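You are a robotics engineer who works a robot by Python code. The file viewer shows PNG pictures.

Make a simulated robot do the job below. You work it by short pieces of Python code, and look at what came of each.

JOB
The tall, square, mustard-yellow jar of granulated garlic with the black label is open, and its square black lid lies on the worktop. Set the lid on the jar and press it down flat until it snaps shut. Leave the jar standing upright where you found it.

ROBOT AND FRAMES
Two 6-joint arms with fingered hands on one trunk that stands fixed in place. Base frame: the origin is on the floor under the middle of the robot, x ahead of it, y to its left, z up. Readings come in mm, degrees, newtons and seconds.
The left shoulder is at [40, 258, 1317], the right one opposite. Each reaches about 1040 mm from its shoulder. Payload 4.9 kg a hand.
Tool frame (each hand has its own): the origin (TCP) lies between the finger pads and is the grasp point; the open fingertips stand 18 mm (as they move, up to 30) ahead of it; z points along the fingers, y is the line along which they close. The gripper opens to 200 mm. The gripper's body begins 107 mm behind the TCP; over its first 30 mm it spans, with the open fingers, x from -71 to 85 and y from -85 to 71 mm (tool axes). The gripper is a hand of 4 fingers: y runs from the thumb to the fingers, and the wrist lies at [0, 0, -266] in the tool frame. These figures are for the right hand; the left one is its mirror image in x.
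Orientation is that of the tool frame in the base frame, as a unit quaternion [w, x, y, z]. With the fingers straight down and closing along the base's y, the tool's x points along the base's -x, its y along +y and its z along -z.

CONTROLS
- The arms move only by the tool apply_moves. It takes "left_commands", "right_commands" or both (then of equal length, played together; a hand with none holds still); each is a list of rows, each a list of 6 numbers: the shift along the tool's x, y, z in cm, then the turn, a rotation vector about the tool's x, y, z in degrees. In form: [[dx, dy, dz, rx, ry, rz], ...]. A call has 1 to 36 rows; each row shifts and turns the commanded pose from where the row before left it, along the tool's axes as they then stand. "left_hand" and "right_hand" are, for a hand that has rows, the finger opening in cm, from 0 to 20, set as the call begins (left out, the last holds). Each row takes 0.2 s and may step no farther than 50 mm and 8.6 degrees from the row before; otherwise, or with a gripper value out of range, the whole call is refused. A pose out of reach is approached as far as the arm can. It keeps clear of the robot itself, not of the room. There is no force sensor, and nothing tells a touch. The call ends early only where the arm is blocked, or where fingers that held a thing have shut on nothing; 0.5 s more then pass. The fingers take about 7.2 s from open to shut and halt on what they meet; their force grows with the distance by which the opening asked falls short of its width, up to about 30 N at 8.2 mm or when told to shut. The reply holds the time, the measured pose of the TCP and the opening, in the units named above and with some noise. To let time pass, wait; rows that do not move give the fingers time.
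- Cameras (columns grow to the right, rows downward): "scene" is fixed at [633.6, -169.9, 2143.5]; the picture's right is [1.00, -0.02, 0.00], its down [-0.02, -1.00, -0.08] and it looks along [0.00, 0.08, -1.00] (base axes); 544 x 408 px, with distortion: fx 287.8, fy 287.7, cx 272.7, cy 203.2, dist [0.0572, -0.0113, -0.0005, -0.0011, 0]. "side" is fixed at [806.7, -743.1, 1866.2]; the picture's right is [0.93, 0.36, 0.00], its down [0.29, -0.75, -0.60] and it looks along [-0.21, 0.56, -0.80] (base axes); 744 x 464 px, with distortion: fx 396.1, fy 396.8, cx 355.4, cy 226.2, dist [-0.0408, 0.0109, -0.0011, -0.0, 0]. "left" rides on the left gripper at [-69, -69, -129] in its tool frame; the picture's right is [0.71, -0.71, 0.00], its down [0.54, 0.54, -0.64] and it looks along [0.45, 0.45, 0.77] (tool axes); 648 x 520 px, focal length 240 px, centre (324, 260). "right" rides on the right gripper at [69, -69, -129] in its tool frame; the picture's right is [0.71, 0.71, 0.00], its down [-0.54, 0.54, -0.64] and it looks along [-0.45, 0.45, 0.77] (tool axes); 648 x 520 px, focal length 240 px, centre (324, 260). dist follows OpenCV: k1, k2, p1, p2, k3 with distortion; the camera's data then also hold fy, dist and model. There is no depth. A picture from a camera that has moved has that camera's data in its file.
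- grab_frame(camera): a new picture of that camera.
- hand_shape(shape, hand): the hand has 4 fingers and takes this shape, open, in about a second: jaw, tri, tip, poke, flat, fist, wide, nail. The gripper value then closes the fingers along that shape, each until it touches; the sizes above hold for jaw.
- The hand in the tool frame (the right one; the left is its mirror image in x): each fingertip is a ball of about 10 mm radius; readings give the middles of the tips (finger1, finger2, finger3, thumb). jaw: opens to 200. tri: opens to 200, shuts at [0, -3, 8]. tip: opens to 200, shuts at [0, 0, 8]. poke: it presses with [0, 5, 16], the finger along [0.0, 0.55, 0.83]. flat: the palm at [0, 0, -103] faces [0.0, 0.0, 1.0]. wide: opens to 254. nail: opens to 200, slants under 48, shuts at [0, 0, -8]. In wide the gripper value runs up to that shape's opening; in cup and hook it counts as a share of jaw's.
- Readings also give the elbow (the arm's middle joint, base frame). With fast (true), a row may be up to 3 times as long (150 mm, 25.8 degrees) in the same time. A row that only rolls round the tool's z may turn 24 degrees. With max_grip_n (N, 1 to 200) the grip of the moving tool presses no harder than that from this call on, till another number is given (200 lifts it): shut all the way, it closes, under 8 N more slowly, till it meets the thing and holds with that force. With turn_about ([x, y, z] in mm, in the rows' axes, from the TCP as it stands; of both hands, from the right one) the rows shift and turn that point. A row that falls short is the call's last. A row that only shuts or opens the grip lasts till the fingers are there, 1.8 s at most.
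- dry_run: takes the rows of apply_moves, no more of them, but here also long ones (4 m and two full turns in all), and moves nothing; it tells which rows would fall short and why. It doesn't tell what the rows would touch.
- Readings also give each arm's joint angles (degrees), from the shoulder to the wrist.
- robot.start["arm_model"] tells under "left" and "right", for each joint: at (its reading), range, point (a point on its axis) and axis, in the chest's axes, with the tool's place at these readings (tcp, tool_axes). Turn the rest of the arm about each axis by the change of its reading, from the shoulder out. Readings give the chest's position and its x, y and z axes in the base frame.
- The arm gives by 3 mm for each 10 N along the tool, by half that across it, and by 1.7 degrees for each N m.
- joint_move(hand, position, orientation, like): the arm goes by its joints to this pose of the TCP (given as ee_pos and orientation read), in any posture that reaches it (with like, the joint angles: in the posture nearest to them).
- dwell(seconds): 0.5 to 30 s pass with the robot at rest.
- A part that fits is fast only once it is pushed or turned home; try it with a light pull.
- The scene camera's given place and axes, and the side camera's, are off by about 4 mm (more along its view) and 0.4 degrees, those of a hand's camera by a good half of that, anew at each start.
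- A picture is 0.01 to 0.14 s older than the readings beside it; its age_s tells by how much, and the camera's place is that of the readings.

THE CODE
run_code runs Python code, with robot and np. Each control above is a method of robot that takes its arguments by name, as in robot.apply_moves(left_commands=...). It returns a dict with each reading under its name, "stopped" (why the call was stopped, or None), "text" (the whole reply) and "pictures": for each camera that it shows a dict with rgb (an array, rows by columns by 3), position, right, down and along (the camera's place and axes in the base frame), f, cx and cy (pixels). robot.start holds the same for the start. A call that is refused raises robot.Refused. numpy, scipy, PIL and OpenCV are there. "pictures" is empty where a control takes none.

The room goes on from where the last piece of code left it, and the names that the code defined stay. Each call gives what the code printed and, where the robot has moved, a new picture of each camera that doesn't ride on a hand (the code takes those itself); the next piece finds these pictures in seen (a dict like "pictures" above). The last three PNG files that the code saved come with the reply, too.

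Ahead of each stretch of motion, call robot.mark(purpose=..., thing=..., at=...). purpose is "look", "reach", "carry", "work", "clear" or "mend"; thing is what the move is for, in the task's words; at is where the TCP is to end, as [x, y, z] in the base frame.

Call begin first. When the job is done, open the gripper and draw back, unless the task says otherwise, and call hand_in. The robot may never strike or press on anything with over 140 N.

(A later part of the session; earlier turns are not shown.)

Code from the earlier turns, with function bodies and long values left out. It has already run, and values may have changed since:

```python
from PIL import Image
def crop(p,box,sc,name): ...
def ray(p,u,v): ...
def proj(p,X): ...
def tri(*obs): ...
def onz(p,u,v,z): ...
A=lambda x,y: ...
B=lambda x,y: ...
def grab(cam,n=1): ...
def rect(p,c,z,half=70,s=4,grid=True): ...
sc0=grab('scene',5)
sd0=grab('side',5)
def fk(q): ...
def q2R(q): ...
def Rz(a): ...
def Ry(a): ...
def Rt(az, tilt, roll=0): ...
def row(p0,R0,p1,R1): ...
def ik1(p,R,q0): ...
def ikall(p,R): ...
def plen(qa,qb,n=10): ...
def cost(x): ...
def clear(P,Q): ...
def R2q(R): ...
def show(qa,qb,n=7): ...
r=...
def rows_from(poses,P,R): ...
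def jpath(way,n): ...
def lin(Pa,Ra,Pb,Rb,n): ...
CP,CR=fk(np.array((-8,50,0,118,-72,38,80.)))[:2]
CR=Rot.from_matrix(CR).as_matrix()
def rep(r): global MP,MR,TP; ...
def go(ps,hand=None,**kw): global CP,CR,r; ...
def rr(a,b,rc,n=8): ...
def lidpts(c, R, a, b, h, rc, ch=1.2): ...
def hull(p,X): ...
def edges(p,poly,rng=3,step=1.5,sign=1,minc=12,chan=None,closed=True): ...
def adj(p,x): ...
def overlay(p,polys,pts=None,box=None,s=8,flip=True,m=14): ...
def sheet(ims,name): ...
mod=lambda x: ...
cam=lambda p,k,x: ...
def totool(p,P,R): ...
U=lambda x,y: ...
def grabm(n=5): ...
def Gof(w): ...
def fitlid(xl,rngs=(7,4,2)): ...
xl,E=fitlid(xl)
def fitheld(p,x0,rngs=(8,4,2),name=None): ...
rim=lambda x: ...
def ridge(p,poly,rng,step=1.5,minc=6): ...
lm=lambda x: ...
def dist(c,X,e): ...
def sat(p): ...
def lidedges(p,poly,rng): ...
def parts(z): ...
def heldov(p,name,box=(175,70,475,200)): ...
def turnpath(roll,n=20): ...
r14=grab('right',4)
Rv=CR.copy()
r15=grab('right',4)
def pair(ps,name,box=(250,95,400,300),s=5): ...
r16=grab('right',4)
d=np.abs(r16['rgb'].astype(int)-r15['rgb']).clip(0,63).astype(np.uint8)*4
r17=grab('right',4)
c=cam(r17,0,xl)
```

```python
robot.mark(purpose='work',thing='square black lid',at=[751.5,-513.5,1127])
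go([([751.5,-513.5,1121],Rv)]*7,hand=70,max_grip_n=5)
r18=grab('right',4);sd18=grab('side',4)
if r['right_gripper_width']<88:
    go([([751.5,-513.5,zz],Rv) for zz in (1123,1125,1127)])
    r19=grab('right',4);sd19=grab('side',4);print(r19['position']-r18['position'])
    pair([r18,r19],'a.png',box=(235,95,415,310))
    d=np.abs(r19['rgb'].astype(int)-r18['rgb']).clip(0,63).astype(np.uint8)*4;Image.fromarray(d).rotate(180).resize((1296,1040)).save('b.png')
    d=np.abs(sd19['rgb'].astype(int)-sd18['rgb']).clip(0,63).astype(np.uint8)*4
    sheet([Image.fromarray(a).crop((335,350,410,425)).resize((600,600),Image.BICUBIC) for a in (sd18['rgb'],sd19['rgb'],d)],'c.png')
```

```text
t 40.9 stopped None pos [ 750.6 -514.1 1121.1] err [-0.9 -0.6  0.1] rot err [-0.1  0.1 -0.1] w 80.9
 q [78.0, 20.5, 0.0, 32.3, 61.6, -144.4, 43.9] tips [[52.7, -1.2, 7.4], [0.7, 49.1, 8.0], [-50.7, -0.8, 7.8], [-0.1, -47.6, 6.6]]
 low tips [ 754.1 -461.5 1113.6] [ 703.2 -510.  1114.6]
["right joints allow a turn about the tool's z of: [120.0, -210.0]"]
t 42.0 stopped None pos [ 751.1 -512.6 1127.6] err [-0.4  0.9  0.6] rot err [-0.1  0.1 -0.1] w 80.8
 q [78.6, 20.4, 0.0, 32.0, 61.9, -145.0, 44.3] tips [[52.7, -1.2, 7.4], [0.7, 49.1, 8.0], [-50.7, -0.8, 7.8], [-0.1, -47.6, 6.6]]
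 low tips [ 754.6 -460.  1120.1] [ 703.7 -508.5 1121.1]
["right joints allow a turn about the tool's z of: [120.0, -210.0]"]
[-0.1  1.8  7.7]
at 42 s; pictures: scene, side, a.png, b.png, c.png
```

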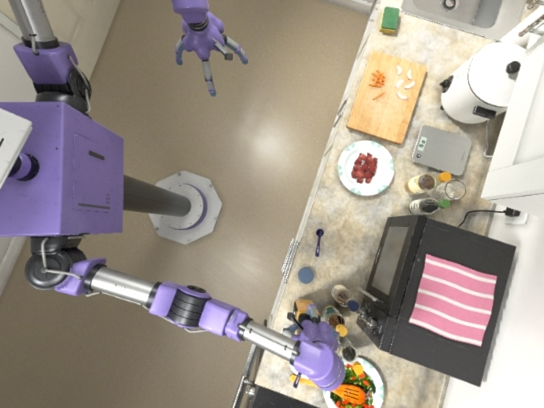

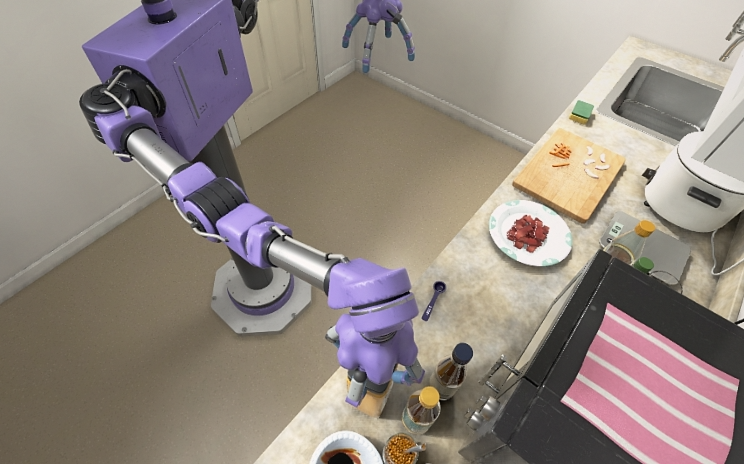

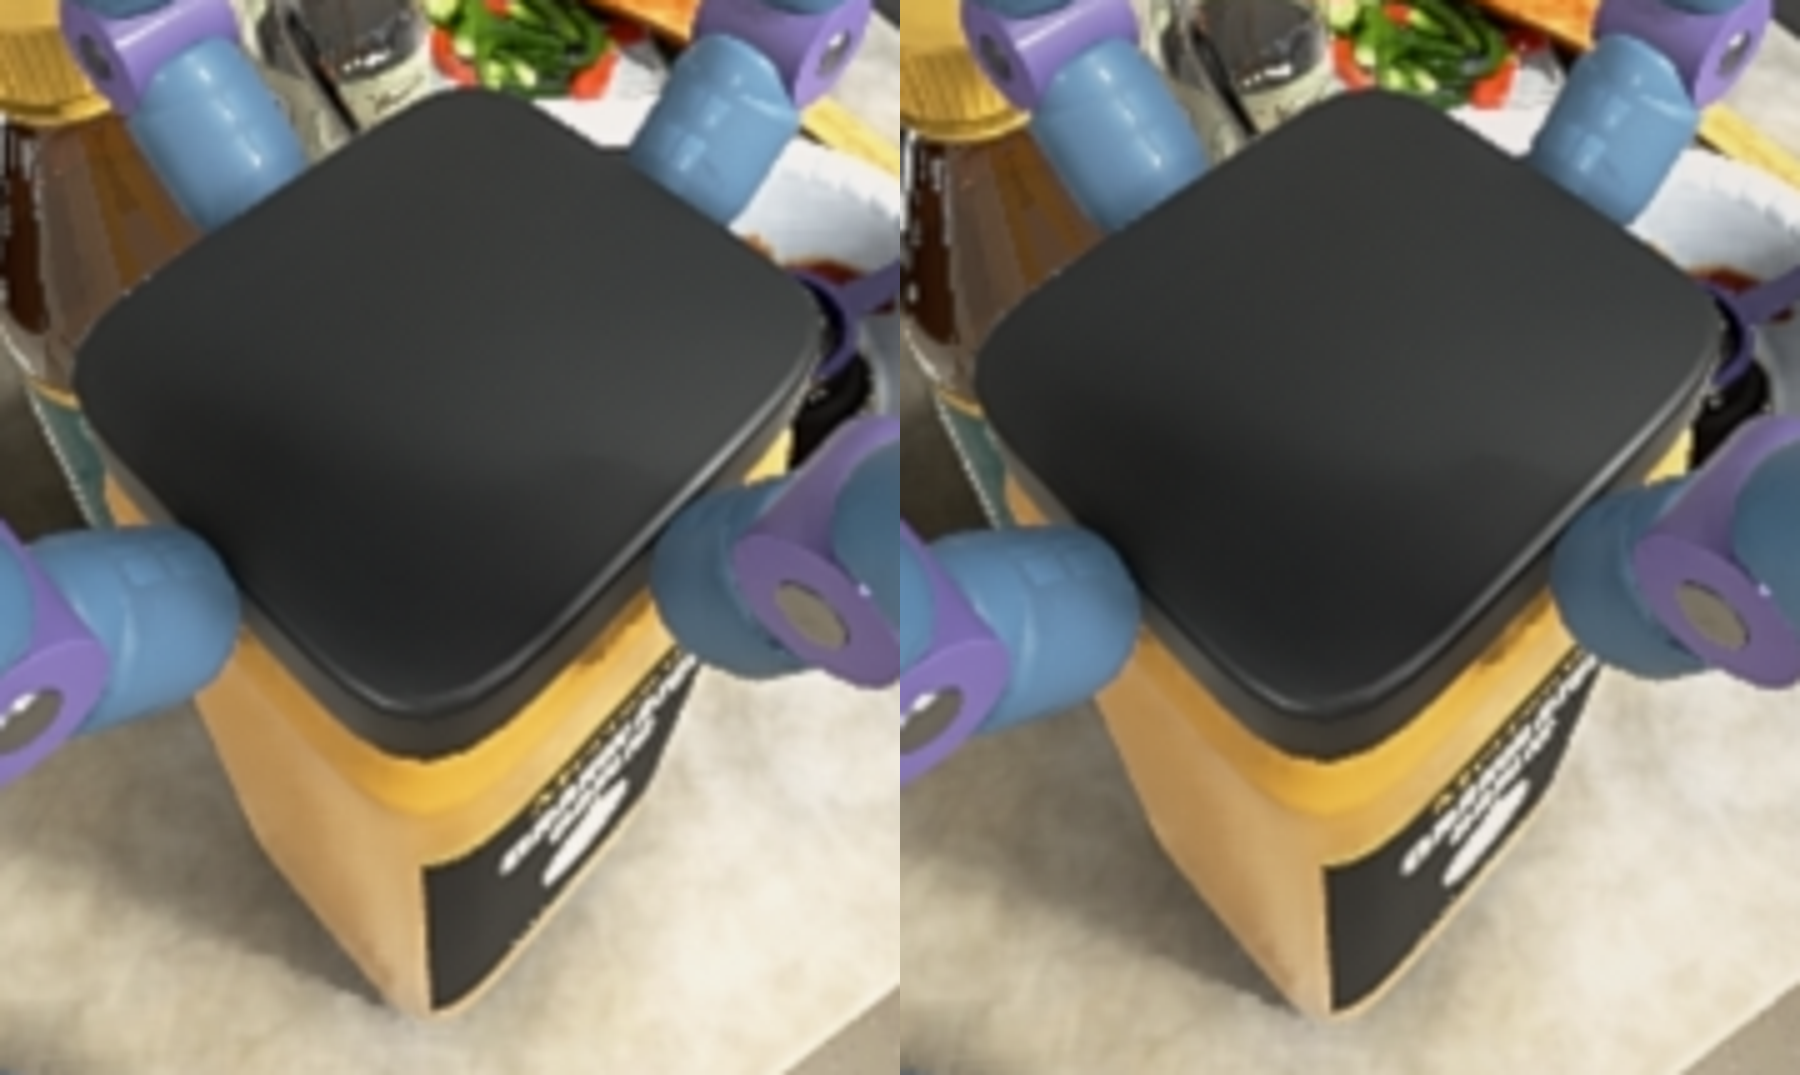

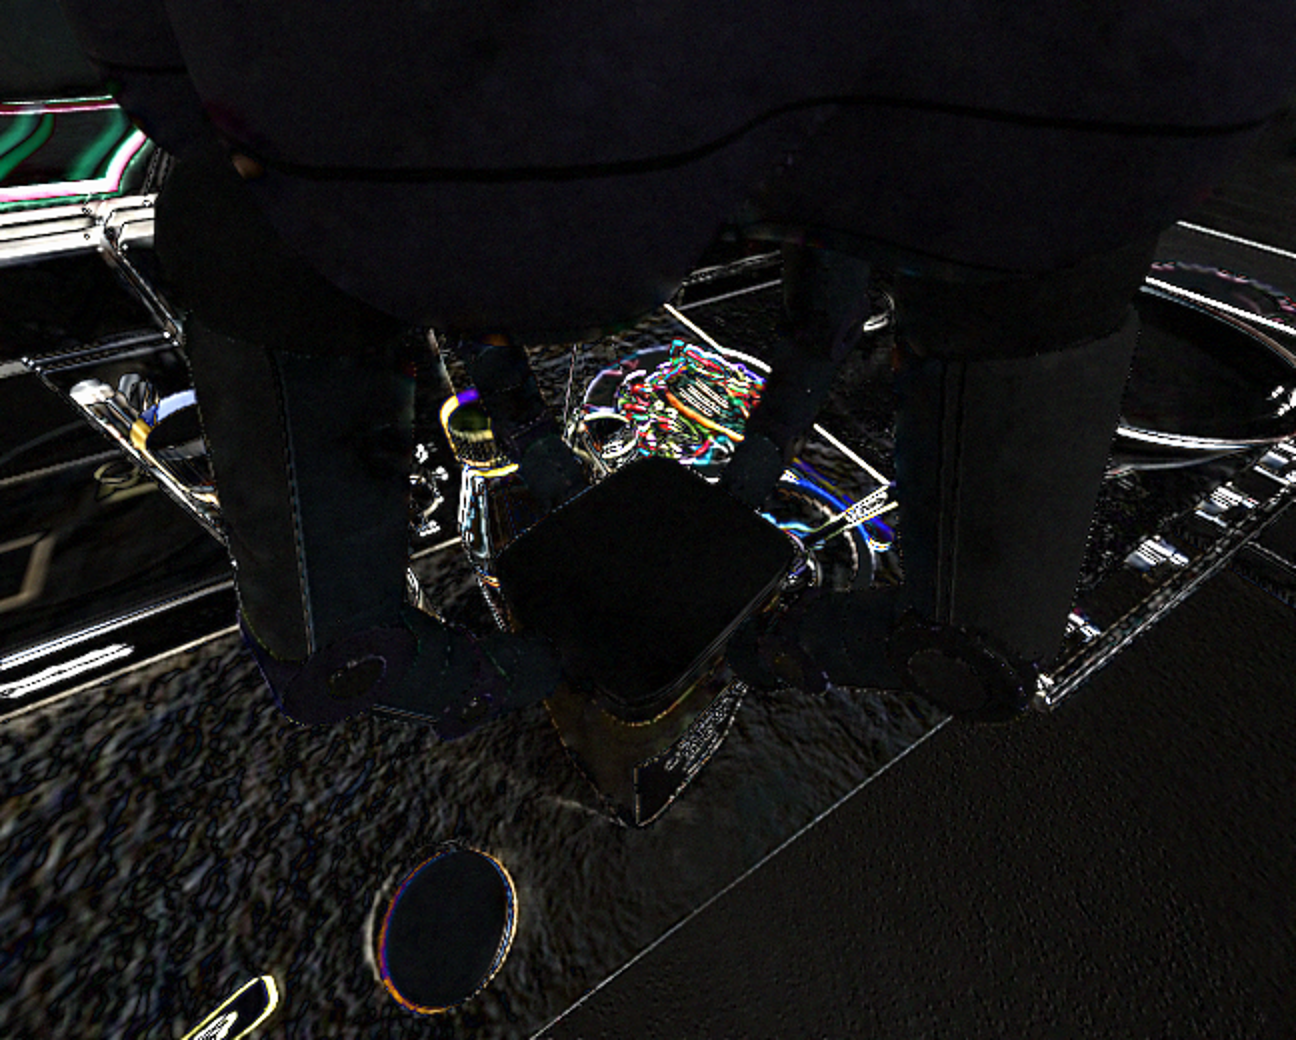

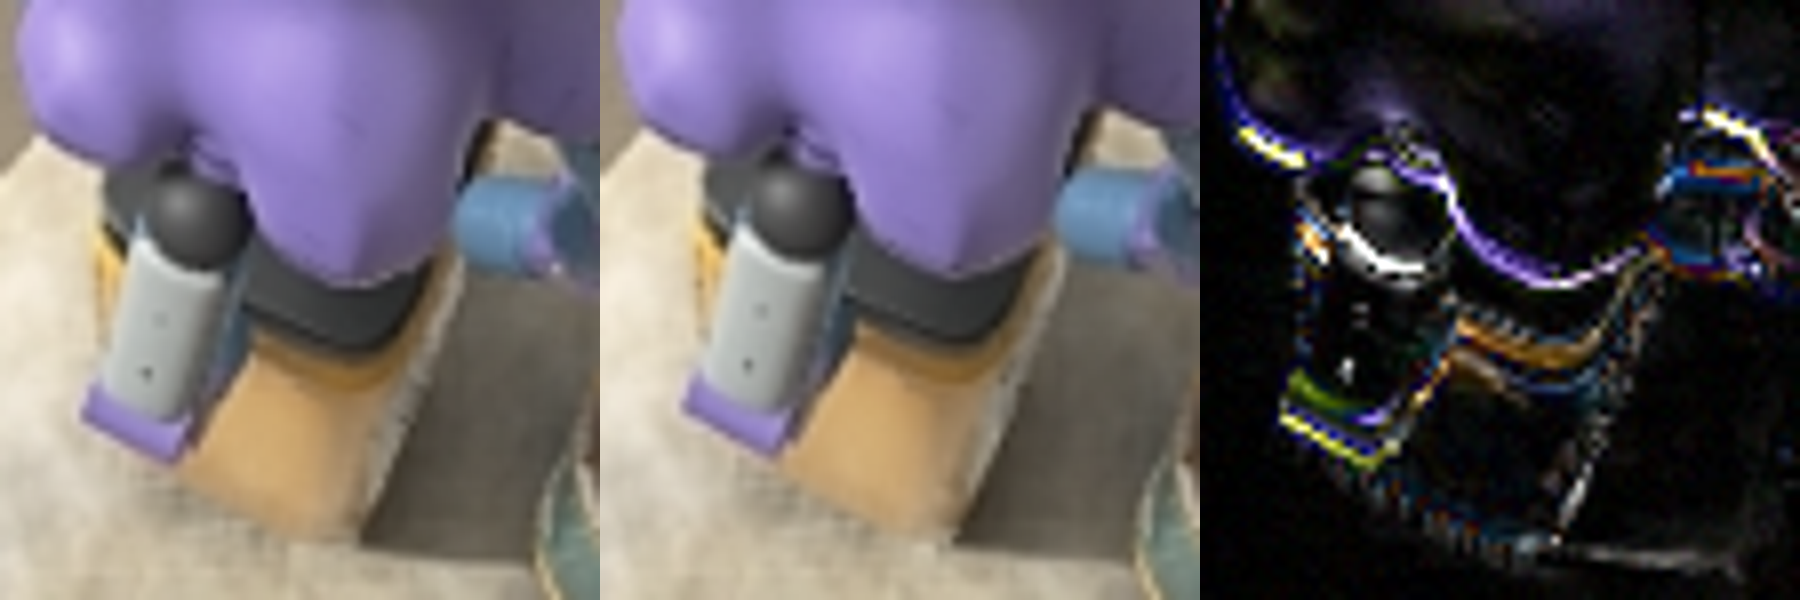

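```python
robot.mark(purpose='work',thing='jar of granulated garlic',at=[751.5,-513.5,1120])
go([([751.5,-513.5,zz],Rv) for zz in (1124,1121.5,1120)])
Pe=np.array([630,-470,1270.]);Re=Rt(-5,35,45)
up=[(np.array([751.5,-513.5,zz]),Rv) for zz in (1120,1120,1120,1120,1122,1132)]+[(np.array([749,-512.5,1150.]),Rv),(np.array([741,-510,1172.]),Rt(-5,3,45))]
ps=up+lin(*up[-1],Pe,Re,6)
t=robot.dry_run(right_commands=rows_from(ps,CP,CR))['text'];print(t);assert t.startswith('every')
robot.mark(purpose='clear',thing='jar of granulated garlic',at=Pe.tolist())
go(ps,hand=120)
sdE=grab('side',4);scE=grab('scene',4);rE=grab('right',3)
sheet([Image.fromarray(a['rgb']).crop((310,230,560,464)).resize((875,819),Image.BICUBIC) for a in (sd0,sdE)],'a.png')
Image.fromarray(rE['rgb']).rotate(180).resize((1296,1040),Image.BICUBIC).save('b.png')
sheet([Image.fromarray(a['rgb']).crop((270,130,420,408)).resize((600,1112),Image.BICUBIC) for a in (sc0,scE)],'c.png')
```

```text
t 43.0 stopped None pos [ 750.6 -512.  1122. ] err [-0.9  1.5  2. ] rot err [-0.1  0.1 -0.1] w 80.8
 q [77.9, 20.5, 0.0, 32.5, 61.8, -144.6, 44.1] tips [[52.7, -1.2, 7.4], [0.7, 49.1, 8.0], [-50.7, -0.8, 7.8], [-0.1, -47.6, 6.6]]
 low tips [ 754.1 -459.4 1114.5] [ 703.2 -507.9 1115.5]
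["right joints allow a turn about the tool's z of: [120.0, -210.0]"]
right hand would fall short: row 9, 10, 11, 12, 13, 14 (row 9: joint 5 at its end (1 is at the shoulder); short by 22.0 mm and 5.0 degrees; another posture of the arm reaches the last pose)
right fingertips at the last pose, as now bent (base frame): [[638.0, -419.0, 1264.0], [674.0, -474.0, 1292.0], [628.0, -521.0, 1264.0], [595.0, -467.0, 1238.0]]
Traceback (most recent call last):
  File "code42", line 7, in <module>
    t=robot.dry_run(right_commands=rows_from(ps,CP,CR))['text'];print(t);assert t.startswith('every')
                                                                                ~~~~~~~~~~~~^^^^^^^^^
AssertionError
at 43 s; pictures: scene, side
```

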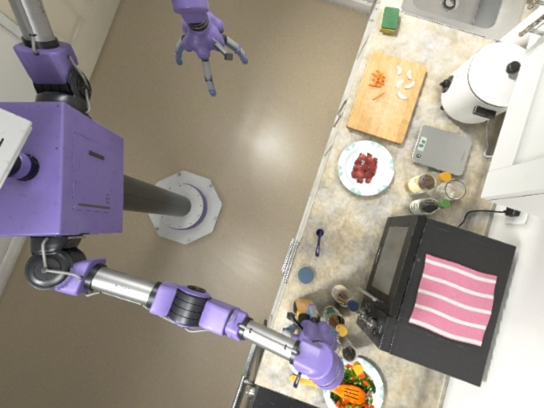

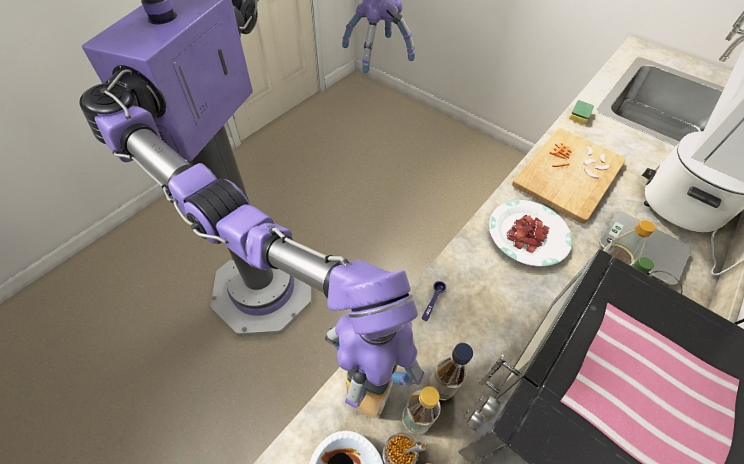

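```python
Pe=np.array([630,-490,1235.]);Re=Rt(-5,58,45)
up=[(np.array([751.5,-513.5,zz]),Rv) for zz in (1120,1120,1120,1120,1122,1134)]+[(np.array([750.5,-513,1154.]),Rt(-5,3,45)),(np.array([744,-512,1176.]),Rt(-5,10,45))]
ps=up+lin(*up[-1],Pe,Re,7)
print([round(min((P+R@np.array(t))[2] for t in [(70,0,8),(0,70,8),(-70,0,8),(0,-70,8)])-1132) for P,R in ps])
t=robot.dry_run(right_commands=rows_from(ps,CP,CR))['text'];print(t);assert t.startswith('every')
robot.mark(purpose='clear',thing='jar of granulated garlic',at=Pe.tolist())
go(ps,hand=120)
sdE=grab('side',4);scE=grab('scene',4);rE=grab('right',3)
sheet([Image.fromarray(a['rgb']).crop((310,230,560,464)).resize((875,819),Image.BICUBIC) for a in (sd0,sdE)],'a.png')
Image.fromarray(rE['rgb']).rotate(180).resize((1296,1040),Image.BICUBIC).save('b.png')
sheet([Image.fromarray(a['rgb']).crop((270,130,420,408)).resize((600,1112),Image.BICUBIC) for a in (sc0,scE)],'c.png')
```

```text
[-20, -20, -20, -20, -18, -6, 10, 24, 24, 25, 27, 29, 32, 35, 39]
right hand would fall short: row 15 (row 15: the arm can't take that pose from this posture; short by 15.0 mm and 6.0 degrees; no clear posture reaches the last pose from here; it does with the tool turned by [1.0, 15.0, 0.0] degrees about the base axes)
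right fingertips at the last pose, as now bent (base frame): [[640.0, -439.0, 1231.0], [662.0, -493.0, 1273.0], [631.0, -541.0, 1231.0], [610.0, -488.0, 1192.0]]
Traceback (most recent call last):
  File "code43", line 6, in <module>
    t=robot.dry_run(right_commands=rows_from(ps,CP,CR))['text'];print(t);assert t.startswith('every')
                                                                                ~~~~~~~~~~~~^^^^^^^^^
AssertionError
at 43 s; pictures: scene, side
```

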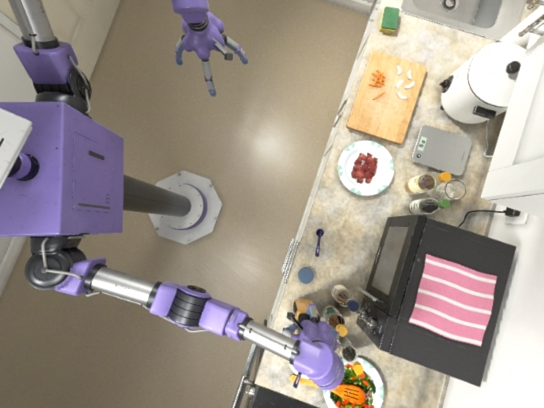

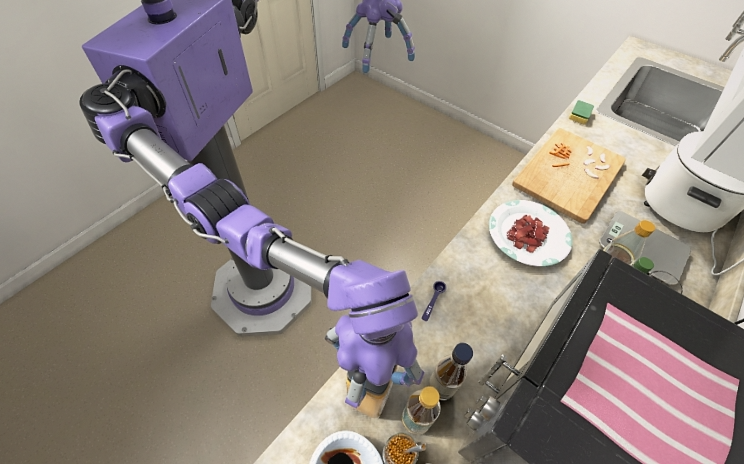

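```python
Pe=np.array([635,-420,1225.]);Re=Rt(-8,55,45)
ps=up+lin(*up[-1],Pe,Re,7)
print([round(min((P+R@np.array(t))[2] for t in [(70,0,8),(0,70,8),(-70,0,8),(0,-70,8)])-1132) for P,R in ps])
t=robot.dry_run(right_commands=rows_from(ps,CP,CR))['text'];print(t);assert t.startswith('every')
robot.mark(purpose='clear',thing='jar of granulated garlic',at=Pe.tolist())
go(ps,hand=120)
sdE=grab('side',4);scE=grab('scene',4);rE=grab('right',3)
sheet([Image.fromarray(a['rgb']).crop((310,230,560,464)).resize((875,819),Image.BICUBIC) for a in (sd0,sdE)],'a.png')
Image.fromarray(rE['rgb']).rotate(180).resize((1296,1040),Image.BICUBIC).save('b.png')
sheet([Image.fromarray(a['rgb']).crop((270,130,420,408)).resize((600,1112),Image.BICUBIC) for a in (sc0,scE)],'c.png')
```

```text
[-20, -20, -20, -20, -18, -6, 10, 24, 24, 23, 24, 25, 26, 28, 31]
every row is in reach
right fingertips at the last pose, as now bent (base frame): [[648.0, -369.0, 1220.0], [669.0, -425.0, 1261.0], [633.0, -471.0, 1220.0], [613.0, -417.0, 1183.0]]
t 47.5 stopped None pos [ 632.8 -421.  1225.1] err [-2.2 -1.   0.1] rot err [-0.   0.1 -0.1] w 120.1
 q [23.4, 54.7, 0.0, 126.7, 71.7, -104.4, 67.4] tips [[69.0, 0.4, 8.3], [0.3, 69.5, 7.9], [-70.1, 0.1, 8.1], [-0.1, -69.6, 9.1]]
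 low tips [ 649.4 -353.7 1220.6] [ 600.5 -416.6 1162.9]
["right joints allow a turn about the tool's z of: [100.0, -240.0]"]
at 48 s; pictures: scene, side, a.png, b.png, c.png
```

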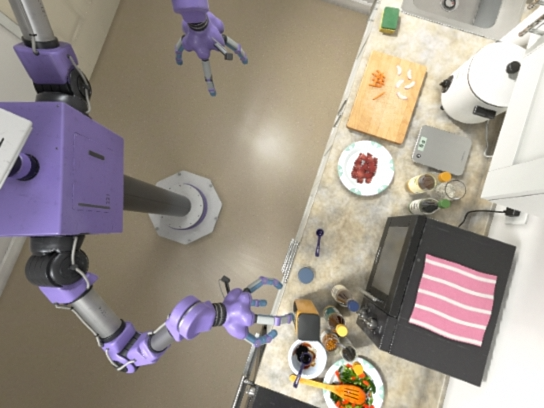

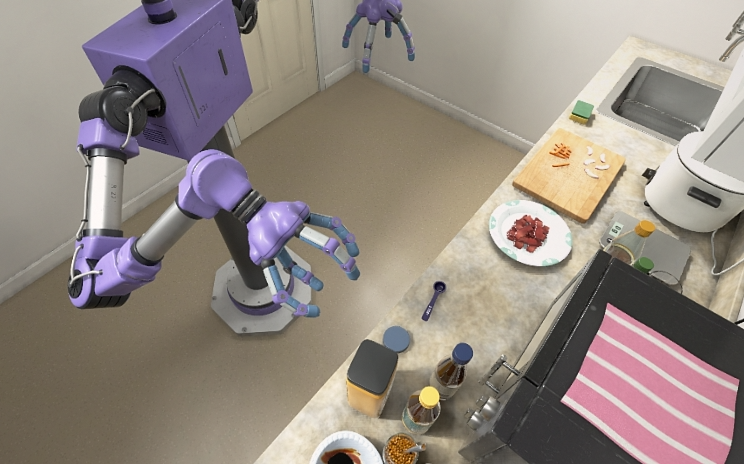

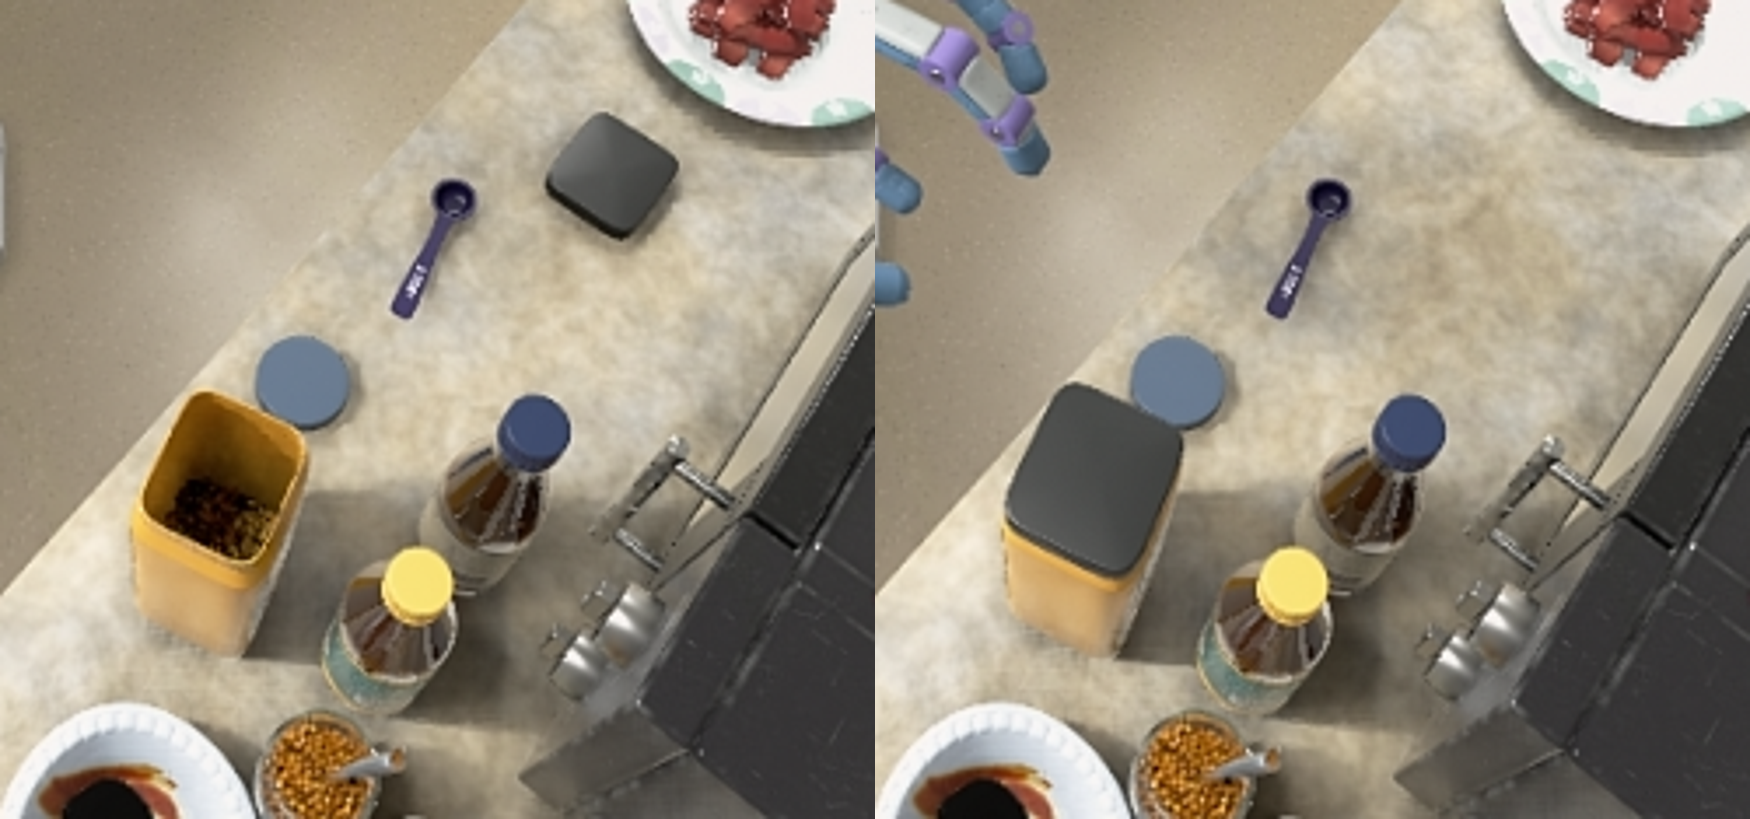

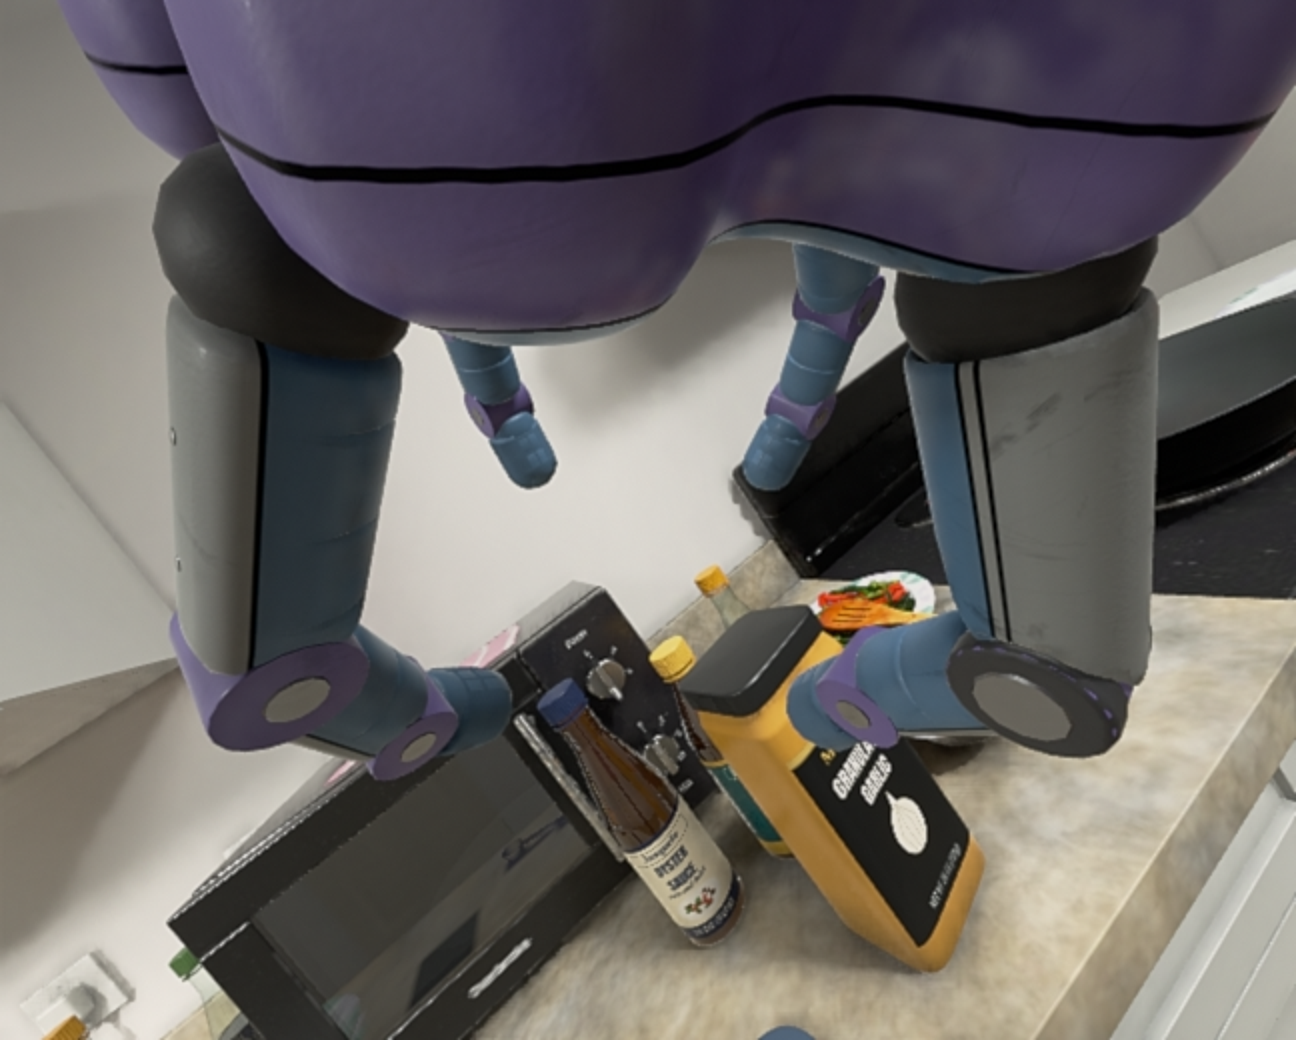

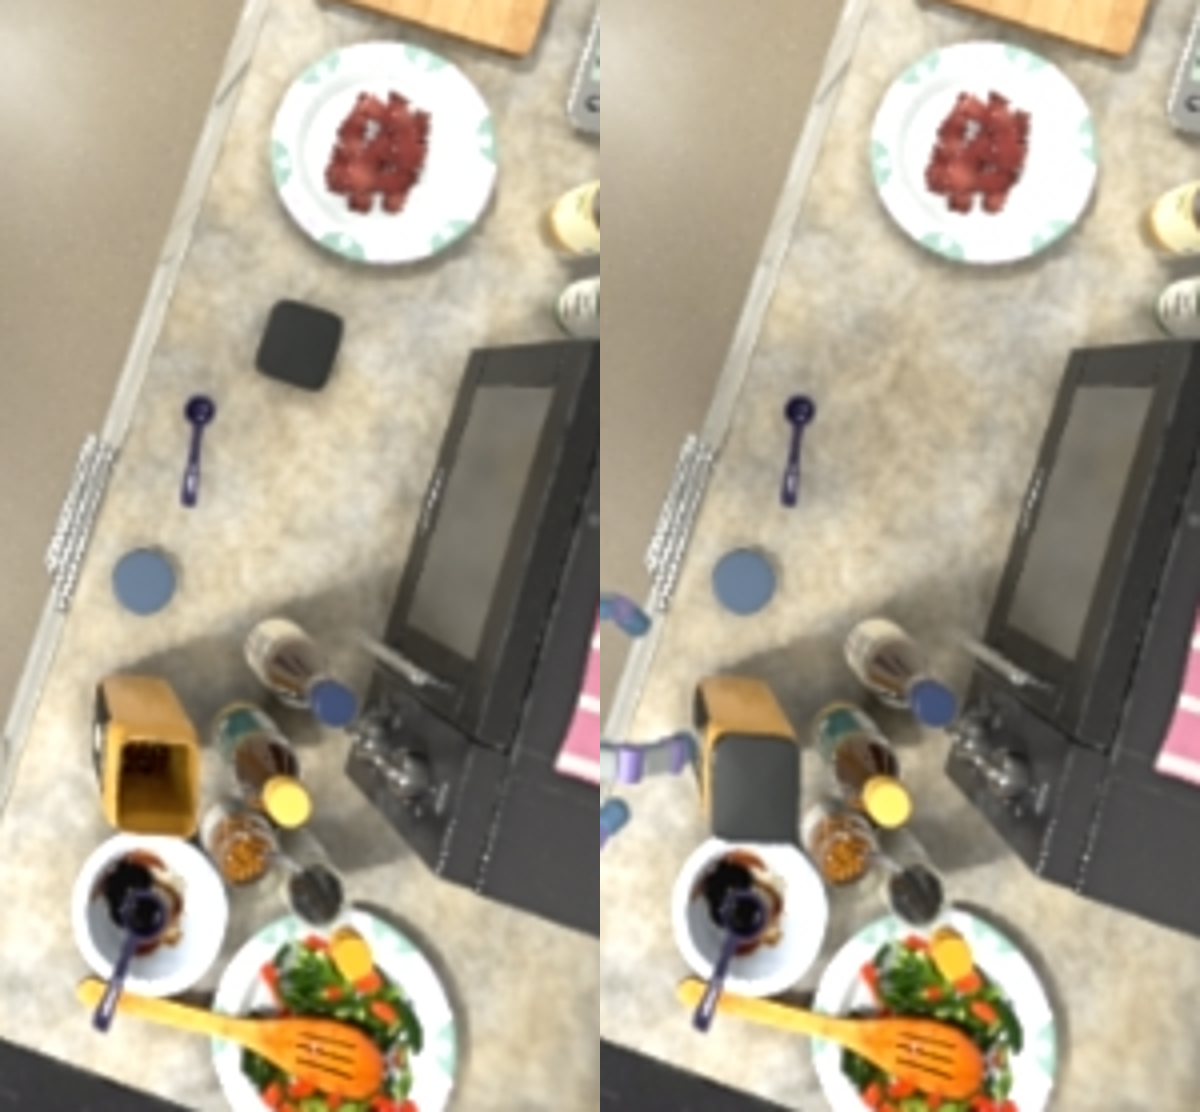

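Request:
hand_in()

```text
Handed in.
```

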